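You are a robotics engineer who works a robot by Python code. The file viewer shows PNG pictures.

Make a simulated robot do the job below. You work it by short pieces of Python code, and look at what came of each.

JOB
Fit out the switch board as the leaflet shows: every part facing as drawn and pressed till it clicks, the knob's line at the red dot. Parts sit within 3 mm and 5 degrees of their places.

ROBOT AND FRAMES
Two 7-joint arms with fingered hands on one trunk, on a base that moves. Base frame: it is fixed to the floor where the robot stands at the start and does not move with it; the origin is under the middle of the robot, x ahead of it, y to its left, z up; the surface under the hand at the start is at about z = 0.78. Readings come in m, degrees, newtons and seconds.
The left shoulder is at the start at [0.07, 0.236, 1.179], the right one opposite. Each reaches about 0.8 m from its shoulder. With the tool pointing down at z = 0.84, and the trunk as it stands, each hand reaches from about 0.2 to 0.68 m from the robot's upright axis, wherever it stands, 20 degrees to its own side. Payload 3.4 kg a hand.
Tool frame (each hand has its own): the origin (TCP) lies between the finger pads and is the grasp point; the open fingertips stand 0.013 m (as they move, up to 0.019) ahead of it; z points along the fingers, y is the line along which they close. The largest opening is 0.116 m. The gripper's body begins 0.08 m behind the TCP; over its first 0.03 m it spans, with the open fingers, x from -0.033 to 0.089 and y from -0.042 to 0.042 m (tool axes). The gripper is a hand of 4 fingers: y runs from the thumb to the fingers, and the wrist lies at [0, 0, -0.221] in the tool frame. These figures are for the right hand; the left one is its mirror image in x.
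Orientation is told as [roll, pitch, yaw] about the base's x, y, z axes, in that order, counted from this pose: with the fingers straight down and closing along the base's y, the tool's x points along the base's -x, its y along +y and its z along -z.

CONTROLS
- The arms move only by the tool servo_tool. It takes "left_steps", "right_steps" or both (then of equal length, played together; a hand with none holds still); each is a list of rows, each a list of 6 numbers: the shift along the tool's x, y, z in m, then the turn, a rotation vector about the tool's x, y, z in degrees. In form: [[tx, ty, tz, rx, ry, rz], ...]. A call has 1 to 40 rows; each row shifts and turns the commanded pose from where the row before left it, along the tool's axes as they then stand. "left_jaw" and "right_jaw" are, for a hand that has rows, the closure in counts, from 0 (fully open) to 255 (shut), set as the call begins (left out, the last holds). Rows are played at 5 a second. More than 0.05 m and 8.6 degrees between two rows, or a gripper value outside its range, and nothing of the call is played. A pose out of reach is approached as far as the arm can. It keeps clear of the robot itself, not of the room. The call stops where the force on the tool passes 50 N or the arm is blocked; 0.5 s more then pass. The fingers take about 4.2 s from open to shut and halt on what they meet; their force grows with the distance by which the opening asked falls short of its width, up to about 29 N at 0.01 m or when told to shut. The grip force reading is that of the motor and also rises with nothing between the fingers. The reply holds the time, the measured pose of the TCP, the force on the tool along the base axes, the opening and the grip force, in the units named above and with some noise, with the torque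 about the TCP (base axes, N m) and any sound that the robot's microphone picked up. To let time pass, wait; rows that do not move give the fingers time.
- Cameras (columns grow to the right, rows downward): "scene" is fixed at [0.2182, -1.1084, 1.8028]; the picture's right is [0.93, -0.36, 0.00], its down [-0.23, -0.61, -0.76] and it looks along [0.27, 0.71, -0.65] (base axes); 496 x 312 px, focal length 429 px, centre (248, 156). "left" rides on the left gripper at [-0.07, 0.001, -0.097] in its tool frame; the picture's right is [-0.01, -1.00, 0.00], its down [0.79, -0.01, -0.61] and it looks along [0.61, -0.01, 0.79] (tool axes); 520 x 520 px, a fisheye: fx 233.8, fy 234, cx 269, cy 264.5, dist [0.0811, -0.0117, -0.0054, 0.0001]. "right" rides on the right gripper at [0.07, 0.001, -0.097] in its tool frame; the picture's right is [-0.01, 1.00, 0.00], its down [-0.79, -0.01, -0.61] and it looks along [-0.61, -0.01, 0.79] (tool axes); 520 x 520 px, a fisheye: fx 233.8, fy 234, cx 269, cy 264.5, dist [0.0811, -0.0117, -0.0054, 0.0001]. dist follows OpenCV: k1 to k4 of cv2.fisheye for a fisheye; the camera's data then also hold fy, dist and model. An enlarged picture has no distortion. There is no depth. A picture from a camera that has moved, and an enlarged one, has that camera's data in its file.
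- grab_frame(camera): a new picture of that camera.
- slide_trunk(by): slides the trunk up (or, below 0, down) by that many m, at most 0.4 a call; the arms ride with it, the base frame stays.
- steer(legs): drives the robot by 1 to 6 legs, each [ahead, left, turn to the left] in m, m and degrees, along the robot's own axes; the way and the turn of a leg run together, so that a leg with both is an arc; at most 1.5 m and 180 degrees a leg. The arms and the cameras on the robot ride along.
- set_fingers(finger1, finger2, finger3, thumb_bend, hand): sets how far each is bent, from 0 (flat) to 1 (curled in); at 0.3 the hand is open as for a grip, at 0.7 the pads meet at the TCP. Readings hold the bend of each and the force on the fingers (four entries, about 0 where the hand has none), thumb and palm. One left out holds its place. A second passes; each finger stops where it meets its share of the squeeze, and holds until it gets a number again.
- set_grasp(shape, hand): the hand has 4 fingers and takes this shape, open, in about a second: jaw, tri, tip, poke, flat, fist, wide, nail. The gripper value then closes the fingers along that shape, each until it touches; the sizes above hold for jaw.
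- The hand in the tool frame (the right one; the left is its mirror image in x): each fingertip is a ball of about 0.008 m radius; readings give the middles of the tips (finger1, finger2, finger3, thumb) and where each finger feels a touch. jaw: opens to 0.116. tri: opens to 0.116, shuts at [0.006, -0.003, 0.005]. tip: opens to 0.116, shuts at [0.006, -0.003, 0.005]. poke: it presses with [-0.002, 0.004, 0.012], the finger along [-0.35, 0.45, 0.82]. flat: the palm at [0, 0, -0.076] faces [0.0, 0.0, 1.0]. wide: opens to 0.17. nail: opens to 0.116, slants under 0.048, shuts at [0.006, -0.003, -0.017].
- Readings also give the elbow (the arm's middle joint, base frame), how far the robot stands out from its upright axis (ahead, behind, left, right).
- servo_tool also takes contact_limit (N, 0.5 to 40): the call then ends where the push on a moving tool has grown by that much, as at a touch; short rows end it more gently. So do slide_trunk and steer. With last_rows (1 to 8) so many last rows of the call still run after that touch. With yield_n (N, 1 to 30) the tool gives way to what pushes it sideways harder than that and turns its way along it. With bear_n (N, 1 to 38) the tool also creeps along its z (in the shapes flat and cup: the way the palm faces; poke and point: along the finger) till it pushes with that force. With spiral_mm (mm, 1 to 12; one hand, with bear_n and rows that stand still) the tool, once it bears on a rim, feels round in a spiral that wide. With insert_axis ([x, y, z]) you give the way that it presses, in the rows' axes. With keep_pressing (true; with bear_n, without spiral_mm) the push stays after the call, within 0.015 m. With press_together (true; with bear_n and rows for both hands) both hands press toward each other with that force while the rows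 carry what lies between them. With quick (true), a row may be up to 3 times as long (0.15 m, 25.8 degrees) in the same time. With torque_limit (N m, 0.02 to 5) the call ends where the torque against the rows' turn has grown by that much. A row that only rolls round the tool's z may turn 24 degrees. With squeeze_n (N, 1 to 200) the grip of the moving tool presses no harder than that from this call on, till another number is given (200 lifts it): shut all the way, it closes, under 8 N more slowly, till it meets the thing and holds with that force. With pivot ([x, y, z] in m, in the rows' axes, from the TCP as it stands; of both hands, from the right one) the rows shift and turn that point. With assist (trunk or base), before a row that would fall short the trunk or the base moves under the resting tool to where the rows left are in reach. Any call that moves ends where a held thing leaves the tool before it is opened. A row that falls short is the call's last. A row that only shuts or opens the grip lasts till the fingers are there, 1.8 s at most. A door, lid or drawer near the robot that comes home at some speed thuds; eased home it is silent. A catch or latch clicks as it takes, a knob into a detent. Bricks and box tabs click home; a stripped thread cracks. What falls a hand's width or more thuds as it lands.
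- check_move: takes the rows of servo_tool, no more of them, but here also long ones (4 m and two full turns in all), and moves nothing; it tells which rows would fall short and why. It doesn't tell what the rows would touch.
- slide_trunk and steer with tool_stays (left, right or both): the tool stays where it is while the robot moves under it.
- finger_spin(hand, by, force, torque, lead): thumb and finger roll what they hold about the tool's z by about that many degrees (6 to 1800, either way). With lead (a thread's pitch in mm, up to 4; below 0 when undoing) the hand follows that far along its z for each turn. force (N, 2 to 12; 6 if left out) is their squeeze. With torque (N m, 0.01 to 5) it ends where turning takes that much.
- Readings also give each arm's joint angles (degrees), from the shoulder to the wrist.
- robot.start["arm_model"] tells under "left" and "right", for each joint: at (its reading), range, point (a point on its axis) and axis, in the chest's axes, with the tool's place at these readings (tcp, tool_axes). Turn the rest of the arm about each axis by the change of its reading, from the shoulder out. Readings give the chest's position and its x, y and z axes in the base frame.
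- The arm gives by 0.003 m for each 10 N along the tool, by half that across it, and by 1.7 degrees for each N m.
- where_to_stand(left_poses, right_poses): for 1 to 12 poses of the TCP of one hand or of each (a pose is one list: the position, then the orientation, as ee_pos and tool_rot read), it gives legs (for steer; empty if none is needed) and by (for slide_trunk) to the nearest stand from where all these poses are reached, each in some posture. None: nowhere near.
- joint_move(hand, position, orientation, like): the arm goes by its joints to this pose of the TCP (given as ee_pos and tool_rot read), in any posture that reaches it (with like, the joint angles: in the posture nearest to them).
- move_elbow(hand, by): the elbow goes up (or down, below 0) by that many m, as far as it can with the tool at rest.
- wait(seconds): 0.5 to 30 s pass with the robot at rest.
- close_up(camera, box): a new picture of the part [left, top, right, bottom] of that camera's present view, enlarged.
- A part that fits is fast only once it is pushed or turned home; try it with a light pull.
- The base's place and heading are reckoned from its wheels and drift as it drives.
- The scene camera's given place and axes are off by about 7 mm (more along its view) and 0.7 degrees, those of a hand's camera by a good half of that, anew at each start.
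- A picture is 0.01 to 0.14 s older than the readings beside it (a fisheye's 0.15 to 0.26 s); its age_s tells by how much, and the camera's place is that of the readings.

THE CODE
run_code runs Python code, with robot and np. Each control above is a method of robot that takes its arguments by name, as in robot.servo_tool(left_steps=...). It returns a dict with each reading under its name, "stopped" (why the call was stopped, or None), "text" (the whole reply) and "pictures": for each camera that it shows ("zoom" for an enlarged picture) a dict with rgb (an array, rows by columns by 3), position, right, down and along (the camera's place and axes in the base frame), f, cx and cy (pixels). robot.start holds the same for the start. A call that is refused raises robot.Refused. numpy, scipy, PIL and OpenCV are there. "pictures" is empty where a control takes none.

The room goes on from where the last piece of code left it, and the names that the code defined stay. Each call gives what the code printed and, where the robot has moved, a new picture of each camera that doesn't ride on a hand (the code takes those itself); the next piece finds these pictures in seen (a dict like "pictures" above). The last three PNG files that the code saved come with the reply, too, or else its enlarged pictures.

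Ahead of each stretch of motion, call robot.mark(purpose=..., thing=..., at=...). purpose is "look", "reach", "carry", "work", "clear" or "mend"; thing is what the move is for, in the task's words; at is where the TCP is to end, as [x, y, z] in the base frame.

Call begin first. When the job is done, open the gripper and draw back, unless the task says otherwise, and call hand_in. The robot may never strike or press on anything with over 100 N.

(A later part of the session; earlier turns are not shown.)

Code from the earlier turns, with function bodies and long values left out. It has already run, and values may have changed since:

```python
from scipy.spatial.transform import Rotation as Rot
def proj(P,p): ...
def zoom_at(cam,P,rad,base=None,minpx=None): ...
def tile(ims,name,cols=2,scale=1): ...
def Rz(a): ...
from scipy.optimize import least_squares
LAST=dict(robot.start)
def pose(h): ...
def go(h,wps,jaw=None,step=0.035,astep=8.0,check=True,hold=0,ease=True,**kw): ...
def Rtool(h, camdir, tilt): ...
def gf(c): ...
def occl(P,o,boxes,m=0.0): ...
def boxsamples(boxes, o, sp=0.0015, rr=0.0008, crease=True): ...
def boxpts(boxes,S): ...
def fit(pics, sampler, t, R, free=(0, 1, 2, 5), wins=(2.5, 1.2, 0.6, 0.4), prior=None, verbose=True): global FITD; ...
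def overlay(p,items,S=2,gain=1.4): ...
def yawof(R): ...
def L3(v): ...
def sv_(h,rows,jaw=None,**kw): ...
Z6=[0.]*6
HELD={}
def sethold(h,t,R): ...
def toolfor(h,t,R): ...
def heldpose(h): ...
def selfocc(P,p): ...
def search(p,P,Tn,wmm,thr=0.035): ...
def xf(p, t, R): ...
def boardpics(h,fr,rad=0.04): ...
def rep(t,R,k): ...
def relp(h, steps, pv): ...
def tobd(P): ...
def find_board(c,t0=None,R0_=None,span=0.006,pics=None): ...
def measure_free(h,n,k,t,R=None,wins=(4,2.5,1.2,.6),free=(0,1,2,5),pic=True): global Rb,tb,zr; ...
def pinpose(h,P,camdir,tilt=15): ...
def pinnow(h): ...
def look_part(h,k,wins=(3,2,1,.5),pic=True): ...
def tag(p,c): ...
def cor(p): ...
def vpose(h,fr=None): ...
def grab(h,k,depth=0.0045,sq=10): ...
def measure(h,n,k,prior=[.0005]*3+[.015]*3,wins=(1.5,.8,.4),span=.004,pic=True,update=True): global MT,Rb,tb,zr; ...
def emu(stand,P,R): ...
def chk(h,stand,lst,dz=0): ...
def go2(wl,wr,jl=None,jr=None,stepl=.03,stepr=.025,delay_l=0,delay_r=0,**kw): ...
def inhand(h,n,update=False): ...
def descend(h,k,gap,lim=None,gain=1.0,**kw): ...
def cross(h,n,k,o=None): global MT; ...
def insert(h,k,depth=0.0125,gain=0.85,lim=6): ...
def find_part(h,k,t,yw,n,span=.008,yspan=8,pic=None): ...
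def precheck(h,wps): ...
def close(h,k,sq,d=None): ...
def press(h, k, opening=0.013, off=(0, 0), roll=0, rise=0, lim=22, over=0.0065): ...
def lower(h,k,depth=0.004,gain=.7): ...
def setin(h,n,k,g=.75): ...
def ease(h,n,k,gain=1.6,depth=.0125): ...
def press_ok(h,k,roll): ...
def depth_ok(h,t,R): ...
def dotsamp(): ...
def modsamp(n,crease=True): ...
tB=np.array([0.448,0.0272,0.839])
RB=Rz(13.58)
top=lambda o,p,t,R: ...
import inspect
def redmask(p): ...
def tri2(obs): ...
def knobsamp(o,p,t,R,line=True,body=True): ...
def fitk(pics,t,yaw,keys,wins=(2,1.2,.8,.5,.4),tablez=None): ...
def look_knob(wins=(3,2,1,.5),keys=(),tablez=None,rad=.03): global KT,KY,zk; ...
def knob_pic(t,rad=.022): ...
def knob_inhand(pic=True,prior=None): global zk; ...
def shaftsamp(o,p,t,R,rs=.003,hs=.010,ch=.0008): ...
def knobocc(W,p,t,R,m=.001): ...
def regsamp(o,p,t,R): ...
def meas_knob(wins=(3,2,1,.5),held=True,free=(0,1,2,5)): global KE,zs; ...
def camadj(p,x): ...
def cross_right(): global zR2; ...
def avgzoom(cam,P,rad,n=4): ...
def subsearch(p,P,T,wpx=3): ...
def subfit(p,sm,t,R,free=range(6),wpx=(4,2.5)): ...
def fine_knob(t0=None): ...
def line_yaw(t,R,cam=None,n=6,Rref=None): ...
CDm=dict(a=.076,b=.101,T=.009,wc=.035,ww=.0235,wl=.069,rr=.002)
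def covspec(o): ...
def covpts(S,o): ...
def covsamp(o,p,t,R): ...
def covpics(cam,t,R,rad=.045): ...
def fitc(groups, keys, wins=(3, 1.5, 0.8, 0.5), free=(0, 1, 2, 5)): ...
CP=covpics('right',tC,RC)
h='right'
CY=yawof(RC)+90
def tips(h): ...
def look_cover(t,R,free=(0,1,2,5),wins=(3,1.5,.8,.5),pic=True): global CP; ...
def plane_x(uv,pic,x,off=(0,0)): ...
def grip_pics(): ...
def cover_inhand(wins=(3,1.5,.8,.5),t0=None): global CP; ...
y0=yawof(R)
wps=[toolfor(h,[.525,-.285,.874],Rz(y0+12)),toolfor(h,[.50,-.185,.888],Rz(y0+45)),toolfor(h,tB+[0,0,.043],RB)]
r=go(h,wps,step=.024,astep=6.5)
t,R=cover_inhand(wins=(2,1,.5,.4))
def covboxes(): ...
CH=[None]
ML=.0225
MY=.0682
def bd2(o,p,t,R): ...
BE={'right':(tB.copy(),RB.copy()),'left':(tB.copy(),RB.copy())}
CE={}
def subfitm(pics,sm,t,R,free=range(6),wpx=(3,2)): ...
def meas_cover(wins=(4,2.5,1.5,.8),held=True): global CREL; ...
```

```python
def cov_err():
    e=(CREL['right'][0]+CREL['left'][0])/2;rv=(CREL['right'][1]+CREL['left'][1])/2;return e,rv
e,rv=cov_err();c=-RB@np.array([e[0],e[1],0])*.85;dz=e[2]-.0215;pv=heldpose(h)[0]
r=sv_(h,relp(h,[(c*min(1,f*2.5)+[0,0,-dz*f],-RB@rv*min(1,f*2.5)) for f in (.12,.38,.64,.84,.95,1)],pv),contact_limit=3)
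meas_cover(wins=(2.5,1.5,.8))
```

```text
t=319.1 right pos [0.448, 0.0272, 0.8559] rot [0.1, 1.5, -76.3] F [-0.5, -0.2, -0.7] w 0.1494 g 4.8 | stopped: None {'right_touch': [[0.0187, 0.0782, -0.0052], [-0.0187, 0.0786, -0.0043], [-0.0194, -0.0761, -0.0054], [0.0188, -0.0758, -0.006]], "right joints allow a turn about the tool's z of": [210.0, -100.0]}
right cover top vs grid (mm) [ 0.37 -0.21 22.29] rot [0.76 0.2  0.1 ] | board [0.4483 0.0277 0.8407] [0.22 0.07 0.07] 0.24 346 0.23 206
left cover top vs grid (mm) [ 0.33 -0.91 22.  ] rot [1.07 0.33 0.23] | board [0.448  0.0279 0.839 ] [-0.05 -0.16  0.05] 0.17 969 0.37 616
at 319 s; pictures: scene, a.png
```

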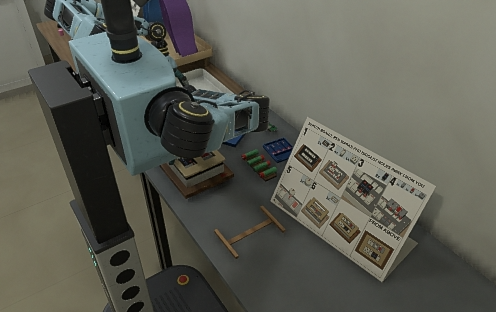

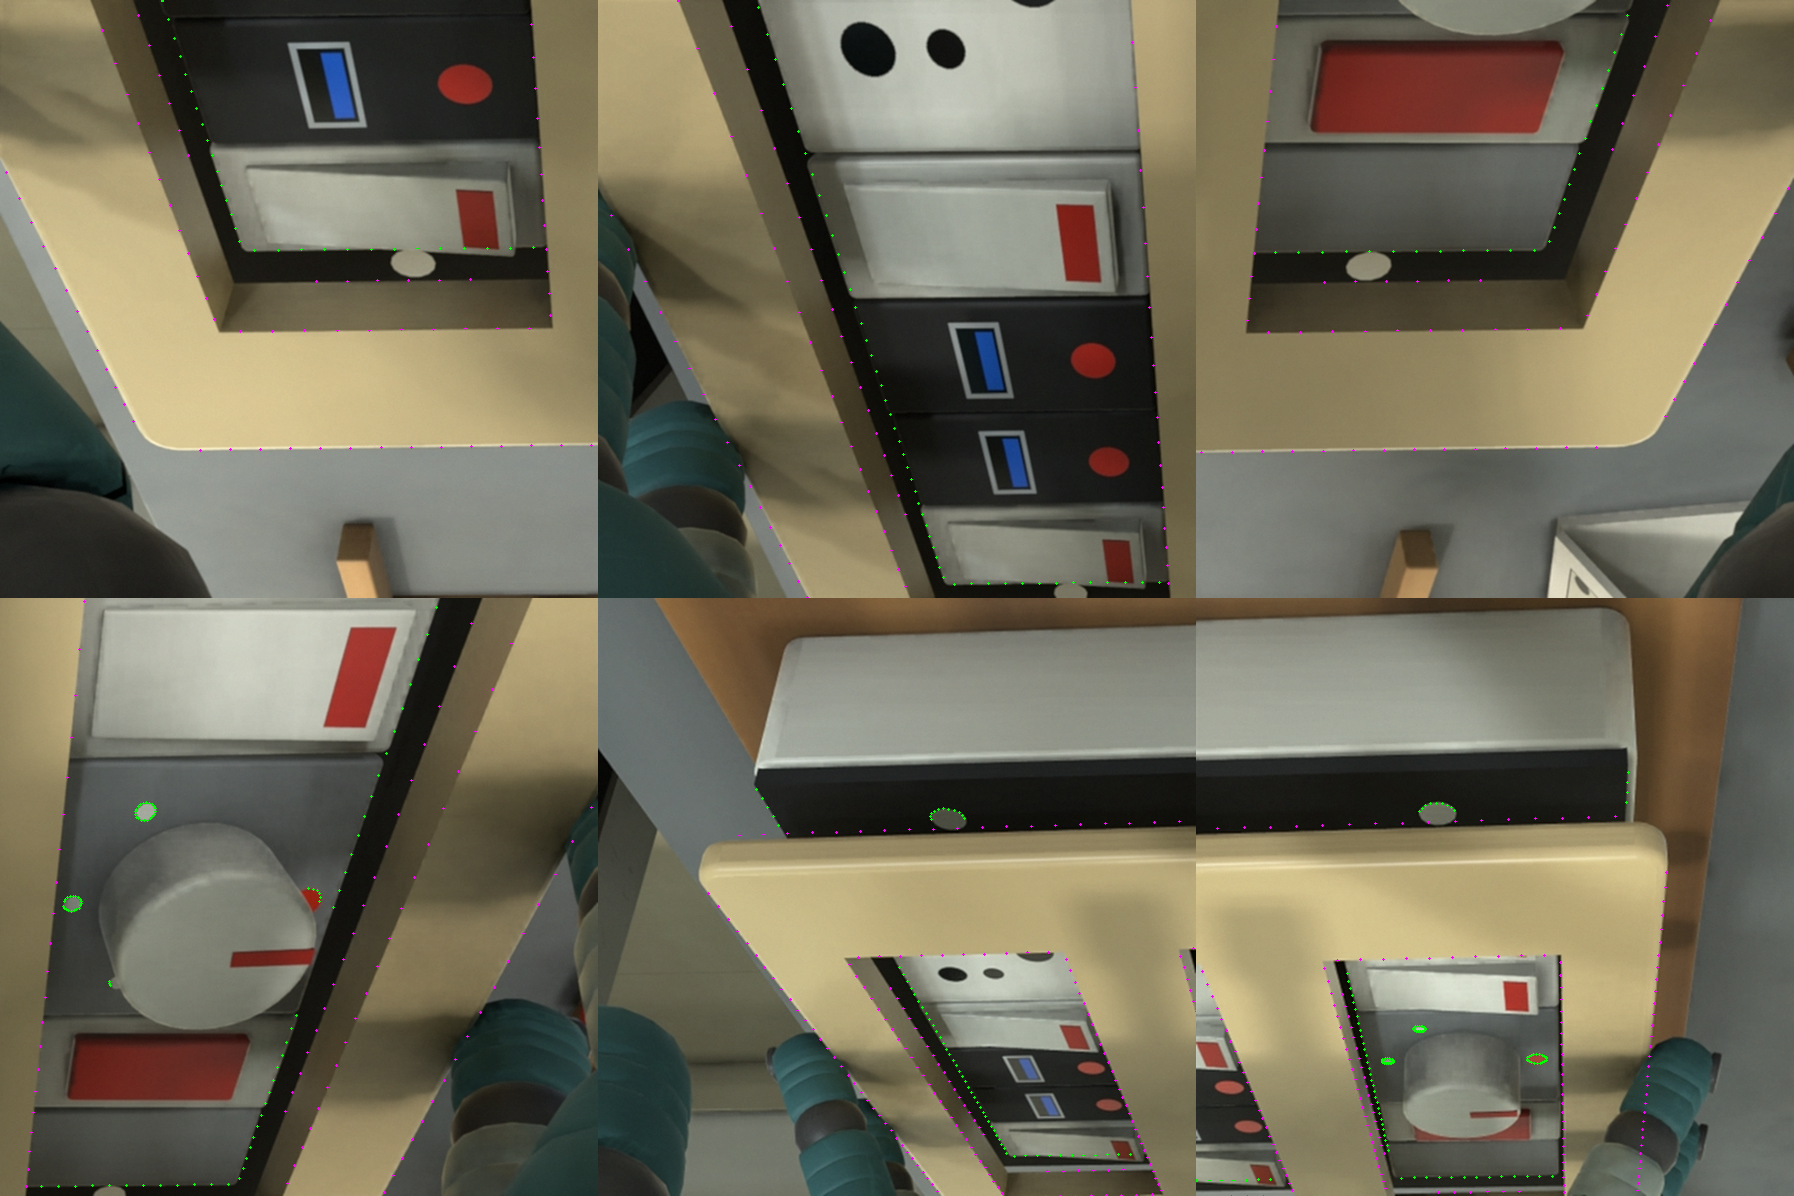

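```python
e,rv=cov_err();c=-RB@np.array([e[0],e[1],0])*.7;dz=.0035;pv=heldpose(h)[0]
r=sv_(h,relp(h,[(c+[0,0,-dz*f],-RB@rv*.6) for f in (.35,.7,1)],pv),contact_limit=2.5)
meas_cover(wins=(2,1.2,.8))
```

```text
t=320.0 right pos [0.4464, 0.0274, 0.8511] rot [0.3, 1.1, -76.4] F [0.3, 0.8, -0.7] w 0.1488 g 5.4 | stopped: None {'right_touch': [[0.019, 0.079, -0.0061], [-0.0182, 0.0781, -0.0044], [-0.0186, -0.0761, -0.0066], [0.019, -0.0766, -0.0062]], "right joints allow a turn about the tool's z of": [200.0, -90.0]}
right cover top vs grid (mm) [-1.01 -0.51 16.13] rot [ 1.06 -0.17  0.17] | board [0.4484 0.0286 0.8422] [ 0.22  0.07 -0.14] 0.3 348 0.3 74
left cover top vs grid (mm) [ 0.4  -0.3  18.68] rot [ 1.43 -0.21  0.2 ] | board [0.448  0.0277 0.8389] [-0.05 -0.16  0.04] 0.2 948 0.2 300
at 320 s; pictures: scene, a.png
```

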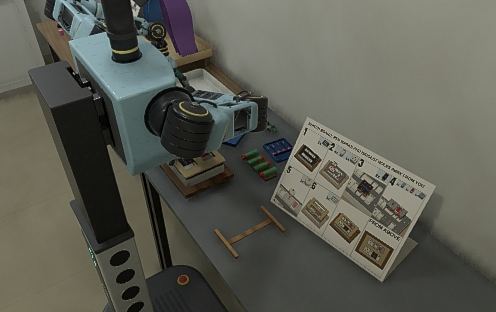

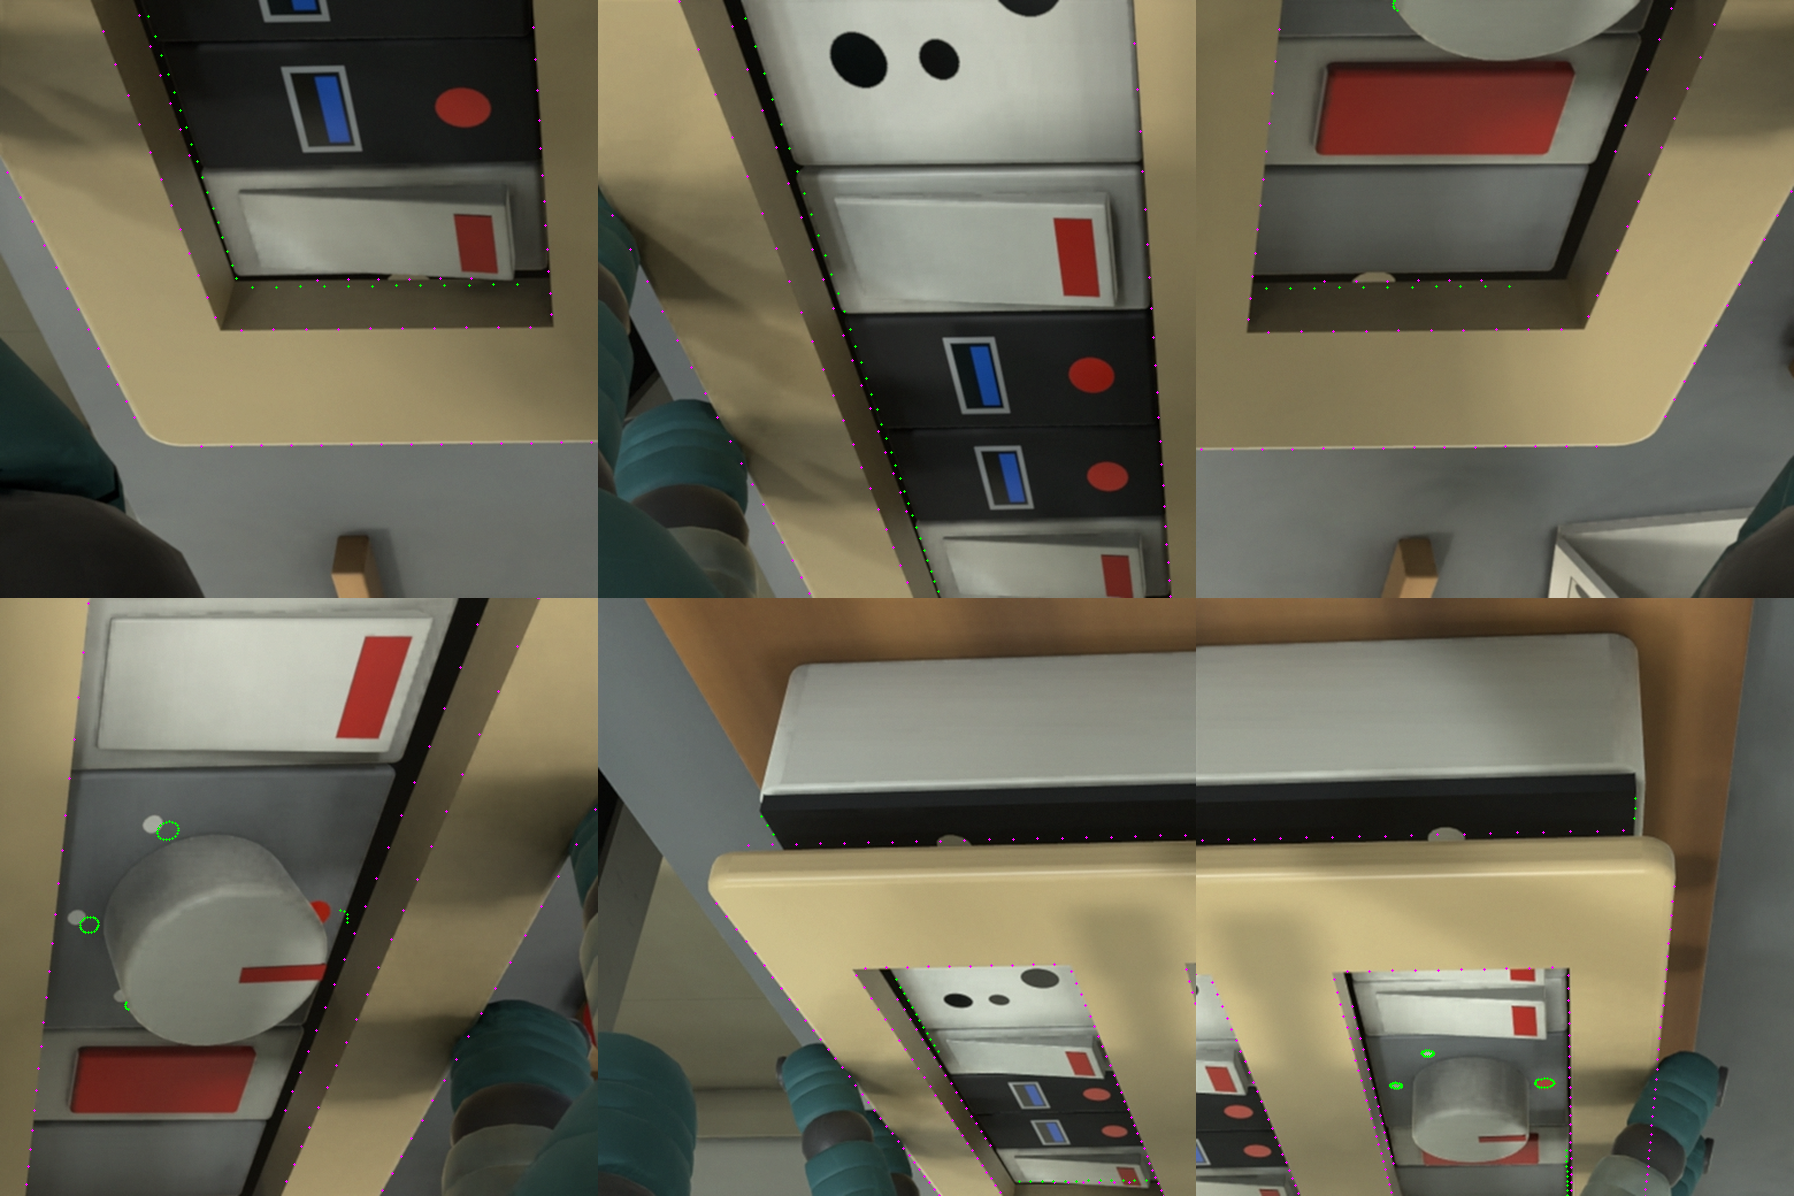

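```python
src=inspect.getsource(bd2).replace("covboxes(),.001)","covboxes(),.0002)");exec(src)
t,R=heldpose(h);pics=covpics(h,t-[0,0,.012],R,rad=.04);CH[0]=(t,R)
Rb_=Rot.from_rotvec(RB@np.array([.22,.07,.05]),degrees=True).as_matrix()@RB
tb_=t-Rb_@CREL['left'][0]
tb_,Rb_=fit(pics,bd2,tb_,Rb_,free=(0,1,2),wins=(.6,.4),verbose=False);tb_,Rb_,m2,n2=subfitm(pics,bd2,tb_,Rb_,wpx=(3,2),free=(0,1,2,5));BE['right']=(tb_,Rb_)
e=Rb_.T@(t-tb_);rv=Rot.from_matrix(Rb_.T@R).as_rotvec(degrees=True);CREL['right']=(e,rv,Rb_.T@R);print(e*1000,rv,m2,n2)
print('in hand',HELD[h][0]*1000,Rot.from_matrix(Rz(CY-90).T@Rtool(h,CY,0)@HELD[h][1]).as_rotvec(degrees=True),LAST['right_finger forces'])
tile([overlay(p,[(covsamp,t,R),(bd2,tb_,Rb_)],1.15) for p in pics],'a.png',3)
```

```text
[ 0.5351 -0.2181 18.6621] [ 1.056  -0.1766 -0.0133] 0.29 162
in hand [ 0.3055  1.2782 -7.1671] [0.1761 0.1937 0.0133] [3.7, 5.5, 4.4, 0.0, 5.2, 0.0]
at 320 s; pictures: a.png
```

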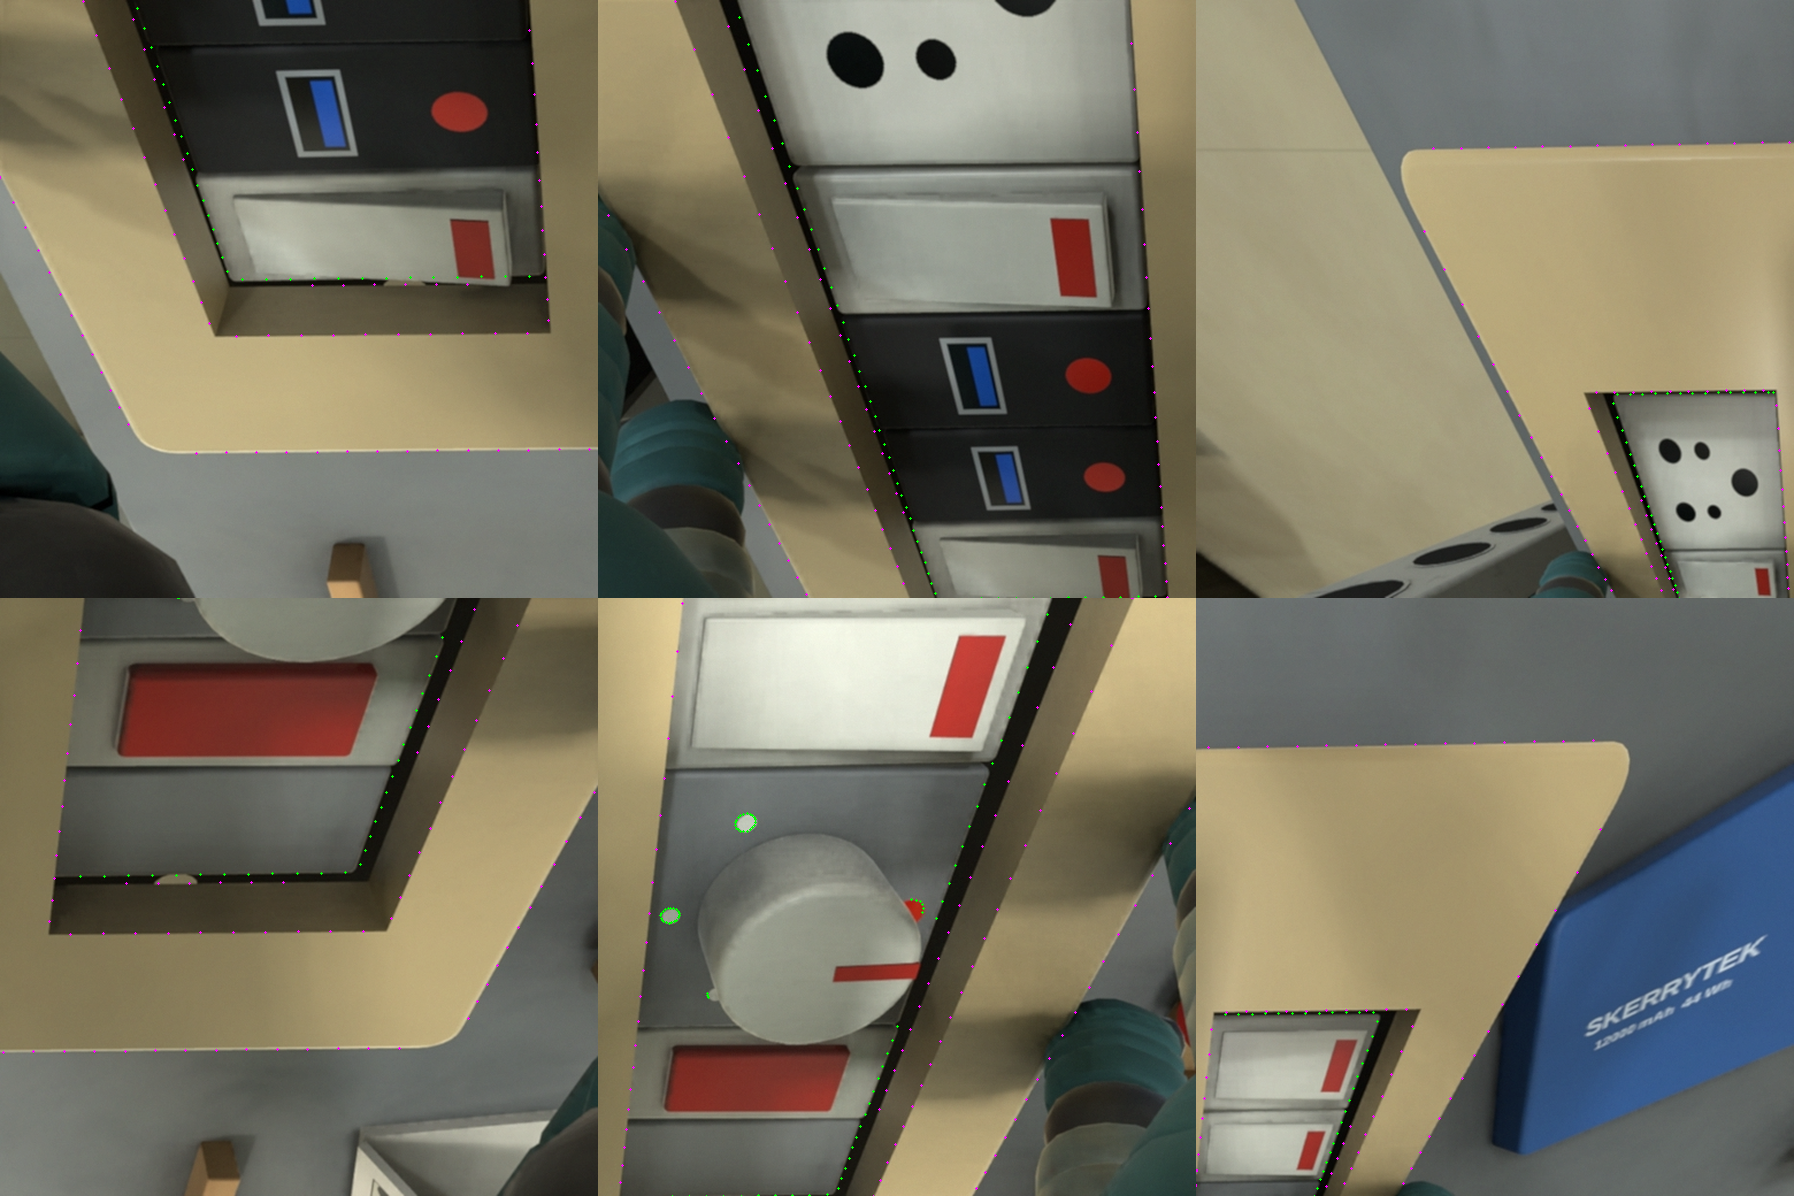

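```python
e,rv=cov_err();c=-RB@np.array([e[0],e[1],0])*.9;pv=heldpose(h)[0];rvb=-RB@np.array([rv[0]*.8,0,0])
r=sv_(h,relp(h,[(c+[0,0,-z],rvb) for z in (.0005,.0015,.0025,.004,.0055,.007,.008)],pv),contact_limit=3)
print(r['right_finger forces'])
def meas_left():
    tb_,Rb_=BE['left'];t,R=CE['left'];t=t+(pose(h)[0]-PL[0])*[0,0,1] if PL[1] else t
    pics=covpics('left',t-[0,0,.004],R,rad=.04)
    t,R=fit(pics,covsamp,t,R,free=(2,3,4),wins=(2.5,1.5,.8),verbose=False);t,R=fit(pics,covsamp,t,R,free=range(6),wins=(1,.6),verbose=False);t,R,m1,n1=subfitm(pics,covsamp,t,R,wpx=(4,2.5));CH[0]=(t,R);CE['left']=(t,R)
    tb_,Rb_,m2,n2=subfitm(pics,bd2,tb_,Rb_,wpx=(3,2),free=(0,2));BE['left']=(tb_,Rb_)
    e=Rb_.T@(t-tb_);rv=Rot.from_matrix(Rb_.T@R).as_rotvec(degrees=True);CREL['left']=(e,rv,Rb_.T@R);PL[0]=pose(h)[0]
    print('cover top vs grid (mm)',(e*1000).round(2),'rot',rv.round(2),'| board',tb_,m1,n1,m2,n2)
    c=cor(gf(h));pr=[cor(zoom_at(h,tB+RB@[x,y,.009],.04,c)) for x,y in ((-.04,-.06),(-.04,.04),(.04,-.06),(.04,.04))]
    tile([overlay(p,[],1.15) for p in pr]+[overlay(p,[(covsamp,t,R),(bd2,tb_,Rb_)],1.15) for p in (pics[2],pics[-1])],'a.png',3)
PL=[np.array([0.4464,0.0274,0.8511]),True];meas_left()
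```

```text
t=321.6 right pos [0.4479, 0.0287, 0.8436] rot [0.2, -0.3, -76.3] F [-0.7, 0.2, -0.1] w 0.1493 g 5.2 | stopped: None {'right_touch': [[0.0185, 0.0778, -0.0055], [-0.0193, 0.0786, -0.0047], [-0.0194, -0.0754, -0.0066], [0.0188, -0.0761, -0.0065]], "right joints allow a turn about the tool's z of": [190.0, -90.0]}
[3.7, 4.9, 3.0, 0.1, 6.5, 0.0]
cover top vs grid (mm) [-0.06 -0.59 11.48] rot [-0.36  0.25  0.08] | board [0.4482 0.0277 0.8389] 0.32 909 0.39 549
at 322 s; pictures: scene, a.png
```

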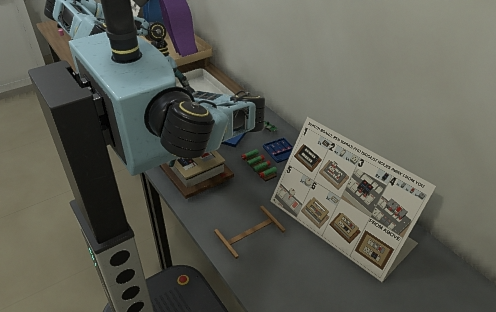

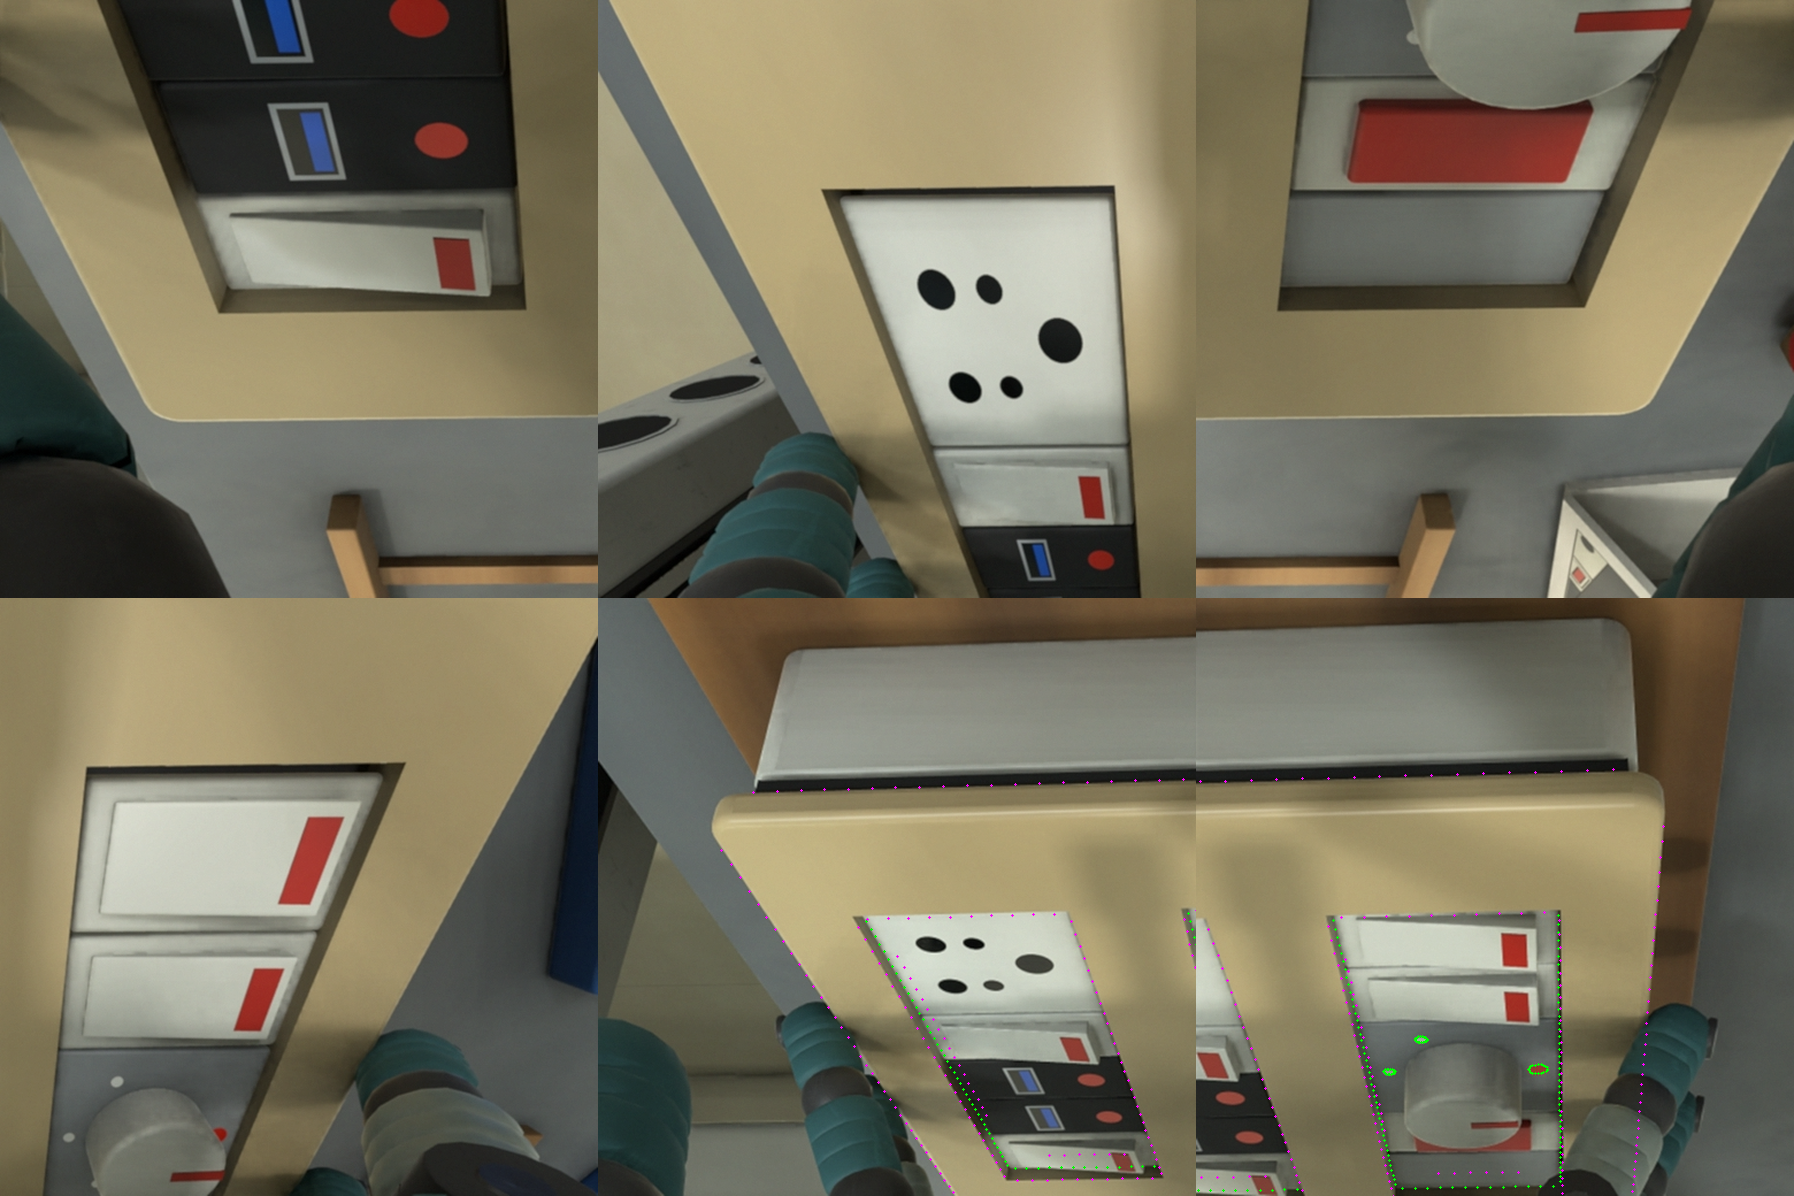

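```python
pv=heldpose(h)[0]
robot.mark(purpose='work',thing='cover plate',at=L3(pose(h)[0]-[0,0,.005]))
r=sv_(h,relp(h,[([0,0,-z],[0,0,0]) for z in (.0015,.003,.0045,.006,.0075,.009)],pv)+[Z6],contact_limit=14)
print(r['right_finger forces'],r['right_fingertips']);PL[1]=False;CE['left']=(CE['left'][0]-[0,0,.002],RB);meas_left()
```

```text
t=323.3 right pos [0.4477, 0.0287, 0.8403] rot [0.1, -0.1, -76.3] F [2.6, -2.5, 13.6] w 0.1496 g 5.0 | stopped: None {'right_touch': [[0.0193, 0.0783, -0.007], [-0.0188, 0.0781, -0.0062], [-0.0185, -0.076, -0.0072], [0.0181, -0.0765, -0.0068]], "right joints allow a turn about the tool's z of": [180.0, -90.0], 'heard': 'snap'}
[4.9, 7.3, 3.3, 0.1, 7.7, 0.0] [[0.0189, 0.0843, -0.0067], [-0.0187, 0.0843, -0.0063], [-0.0183, -0.0826, -0.0054], [0.0179, -0.083, -0.0052]]
cover top vs grid (mm) [ 1.09 -2.96  6.08] rot [ 0.13 -0.05  0.43] | board [0.4479 0.0277 0.8391] 0.5 657 0.62 92
at 323 s; pictures: scene, a.png
```

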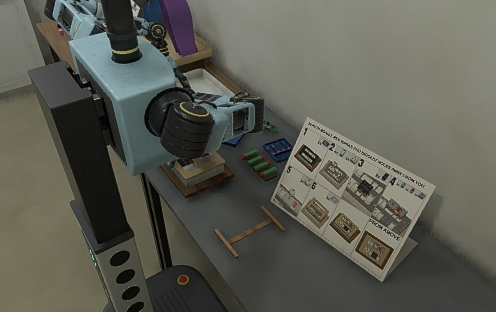

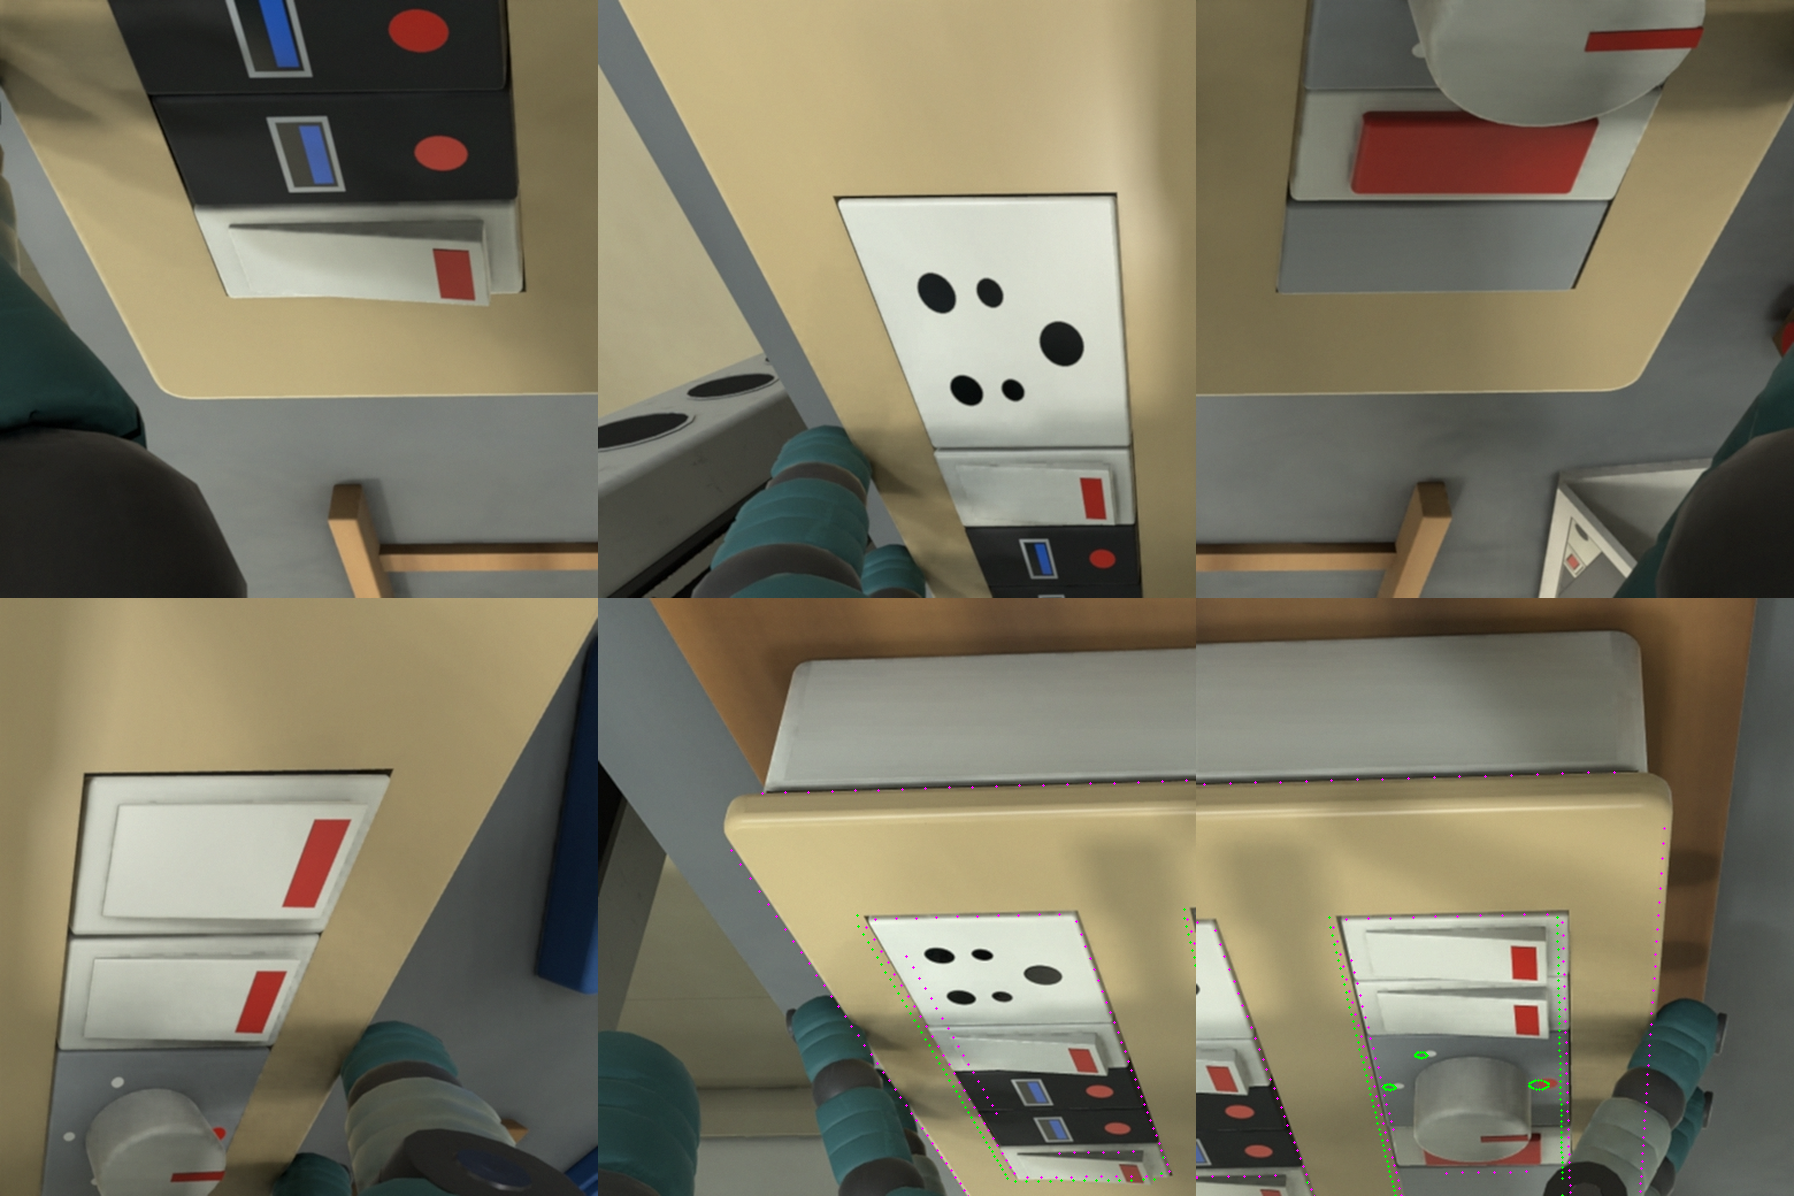

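```python
print(r['text'][:300])
pv=pose(h)[0]
r=sv_(h,relp(h,[([0,0,z],[0,0,0]) for z in (.002,.0045,.0062,.0074,.0083)],pv)+[Z6]*2,contact_limit=17)
print(r['right_finger forces'],r['right_fingertips'])
def final_pics():
    c=cor(gf(h));pr=[cor(zoom_at(h,tB+RB@[x,y,.009],.04,c)) for x,y in ((-.04,-.06),(-.04,.04),(.04,-.06),(.04,.04))]
    c=cor(gf('left'));pl=[cor(zoom_at('left',tB+RB@[x,.07,.004],.04,c)) for x in (-.045,.045)]
    tile([overlay(p,[],1.15) for p in pr+pl],'a.png',3)
final_pics()
```

```text
time_s: 323.3
left_ee_pos: [0.4466, 0.2532, 0.9589]
left_tool_rot: [0.0, 22.6, 100.2]
left_contact_force: [0.0, 0.1, 0.6]
left_ft_torque: [0.01, 0.02, -0.02]
left_width: 0.1158
left_grasp_force: 0.1
left_shape: jaw
left_bend: [0.3, 0.3, 0.3, 0.3]
left_finger forces: [0.1, 0.0, 0.1, 0.1, 0.0, 0.1]
le
t=324.9 right pos [0.4463, 0.0287, 0.8423] rot [0.1, -0.2, -76.3] F [1.3, -1.4, -1.4] w 0.1501 g 5.2 | stopped: None {'left_mean force': [-0.1, -0.05, 0.12], 'right_mean force': [1.32, -2.18, -0.71], 'right_touch': [[0.0192, 0.0774, -0.0056], [-0.0191, 0.0779, -0.0049], [-0.0183, -0.0761, -0.0054], [0.0177, -0.0755, -0.0061]], "right joints allow a turn about the tool's z of": [180.0, -90.0]}
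[3.3, 3.8, 1.9, 0.0, 4.5, 0.0] [[0.0194, 0.0841, -0.0062], [-0.0187, 0.0839, -0.0059], [-0.0183, -0.0826, -0.0054], [0.0179, -0.083, -0.0052]]
at 325 s; pictures: scene, a.png
```

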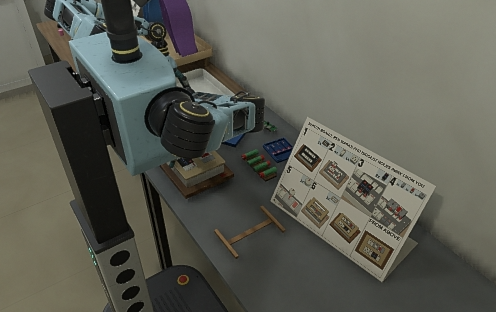

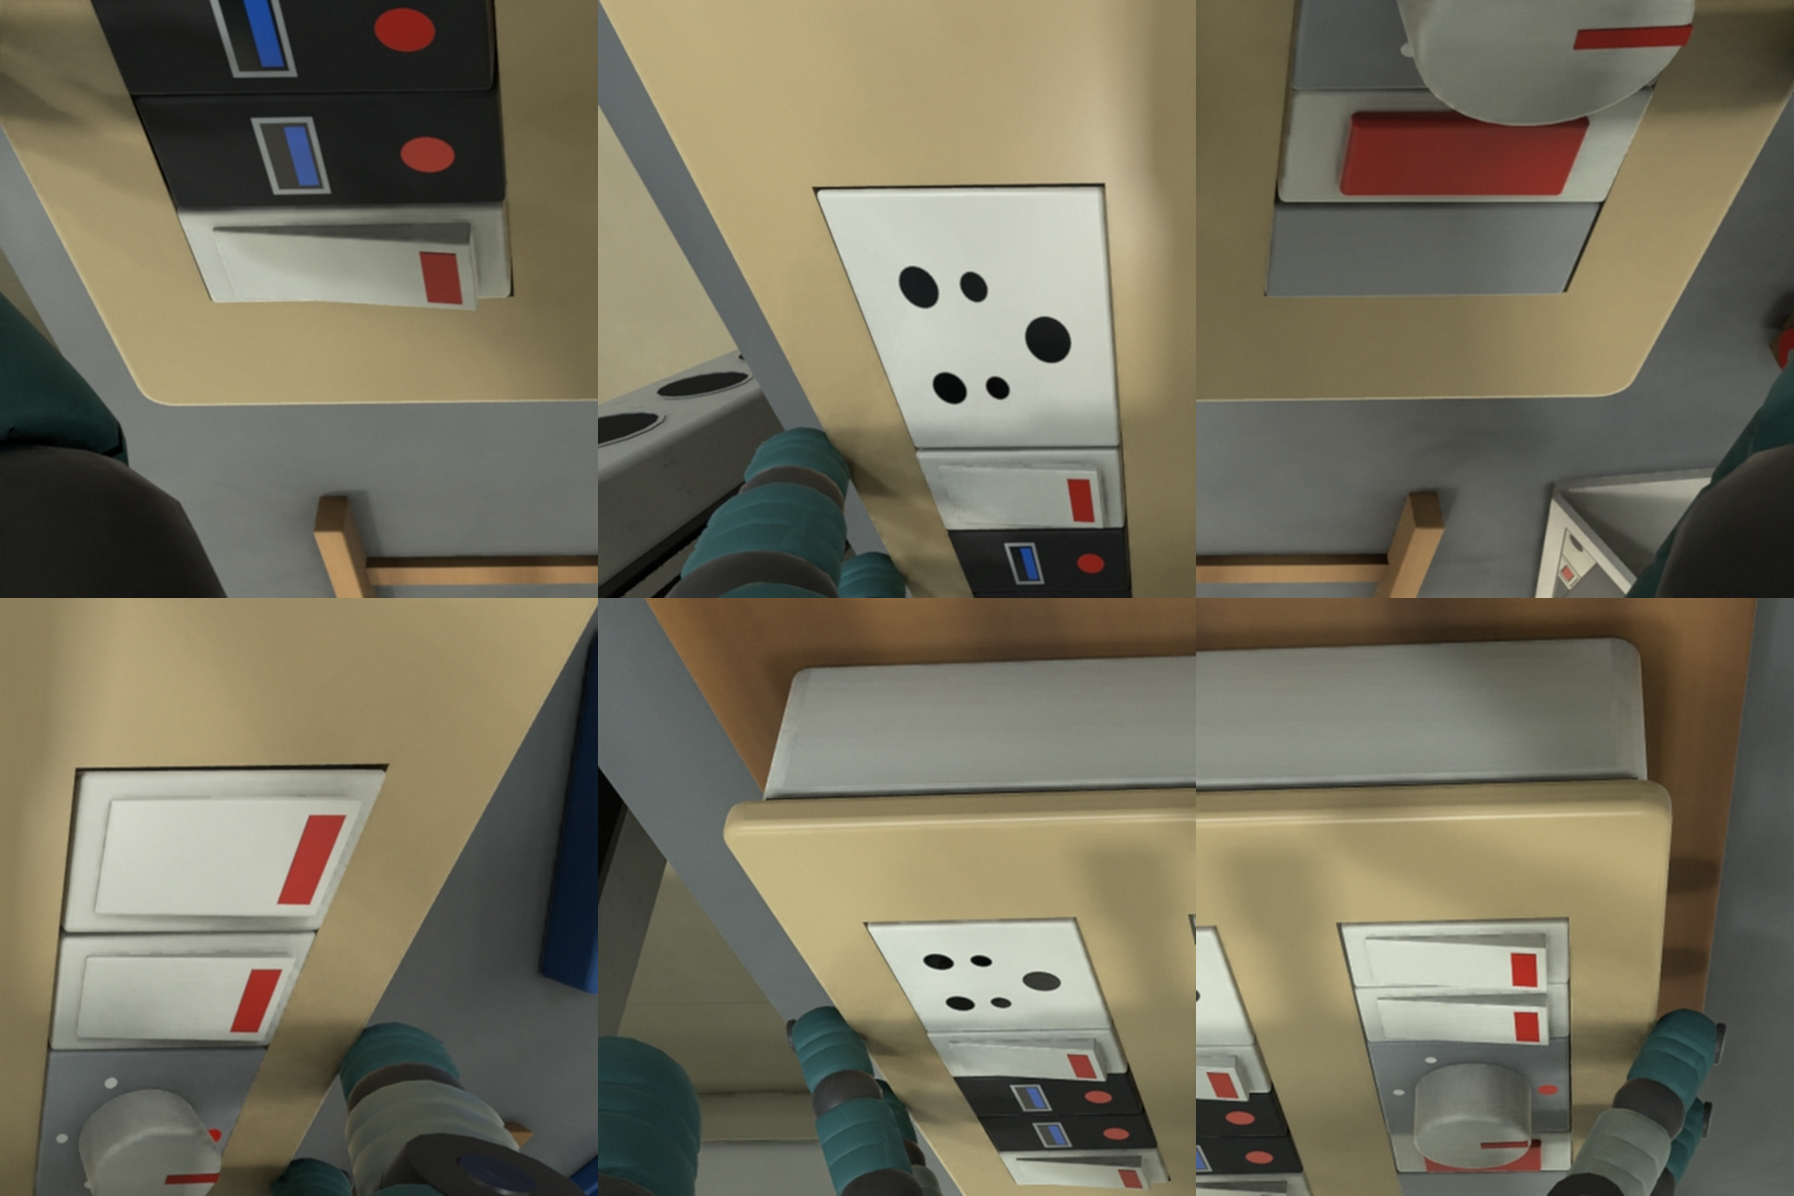

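```python
pv=pose(h)[0]
r=sv_(h,relp(h,[([.0002,-.0003,z],[0,0,0]) for z in (.0007,.0013,.0018)],pv)+[Z6]*2,contact_limit=3)
print(r['right_finger forces'],r['right_fingertips']);final_pics()
```

```text
t=326.1 right pos [0.4478, 0.0284, 0.8452] rot [0.1, -0.3, -76.1] F [0.2, 1.0, -1.3] w 0.1501 g 5.2 | stopped: None {'left_mean force': [-0.29, 0.21, -0.51], 'right_mean force': [0.41, 0.49, -2.06], 'right_touch': [[0.0189, 0.0785, -0.0031], [-0.0188, 0.0781, -0.0038], [-0.0192, -0.0767, -0.0025], [0.0193, -0.0764, -0.0023]], "right joints allow a turn about the tool's z of": [190.0, -90.0]}
[2.6, 2.9, 1.8, 0.0, 3.6, 0.1] [[0.0186, 0.0831, -0.006], [-0.0196, 0.0826, -0.0061], [-0.0184, -0.082, -0.005], [0.0175, -0.0818, -0.0065]]
at 326 s; pictures: scene, a.png
```

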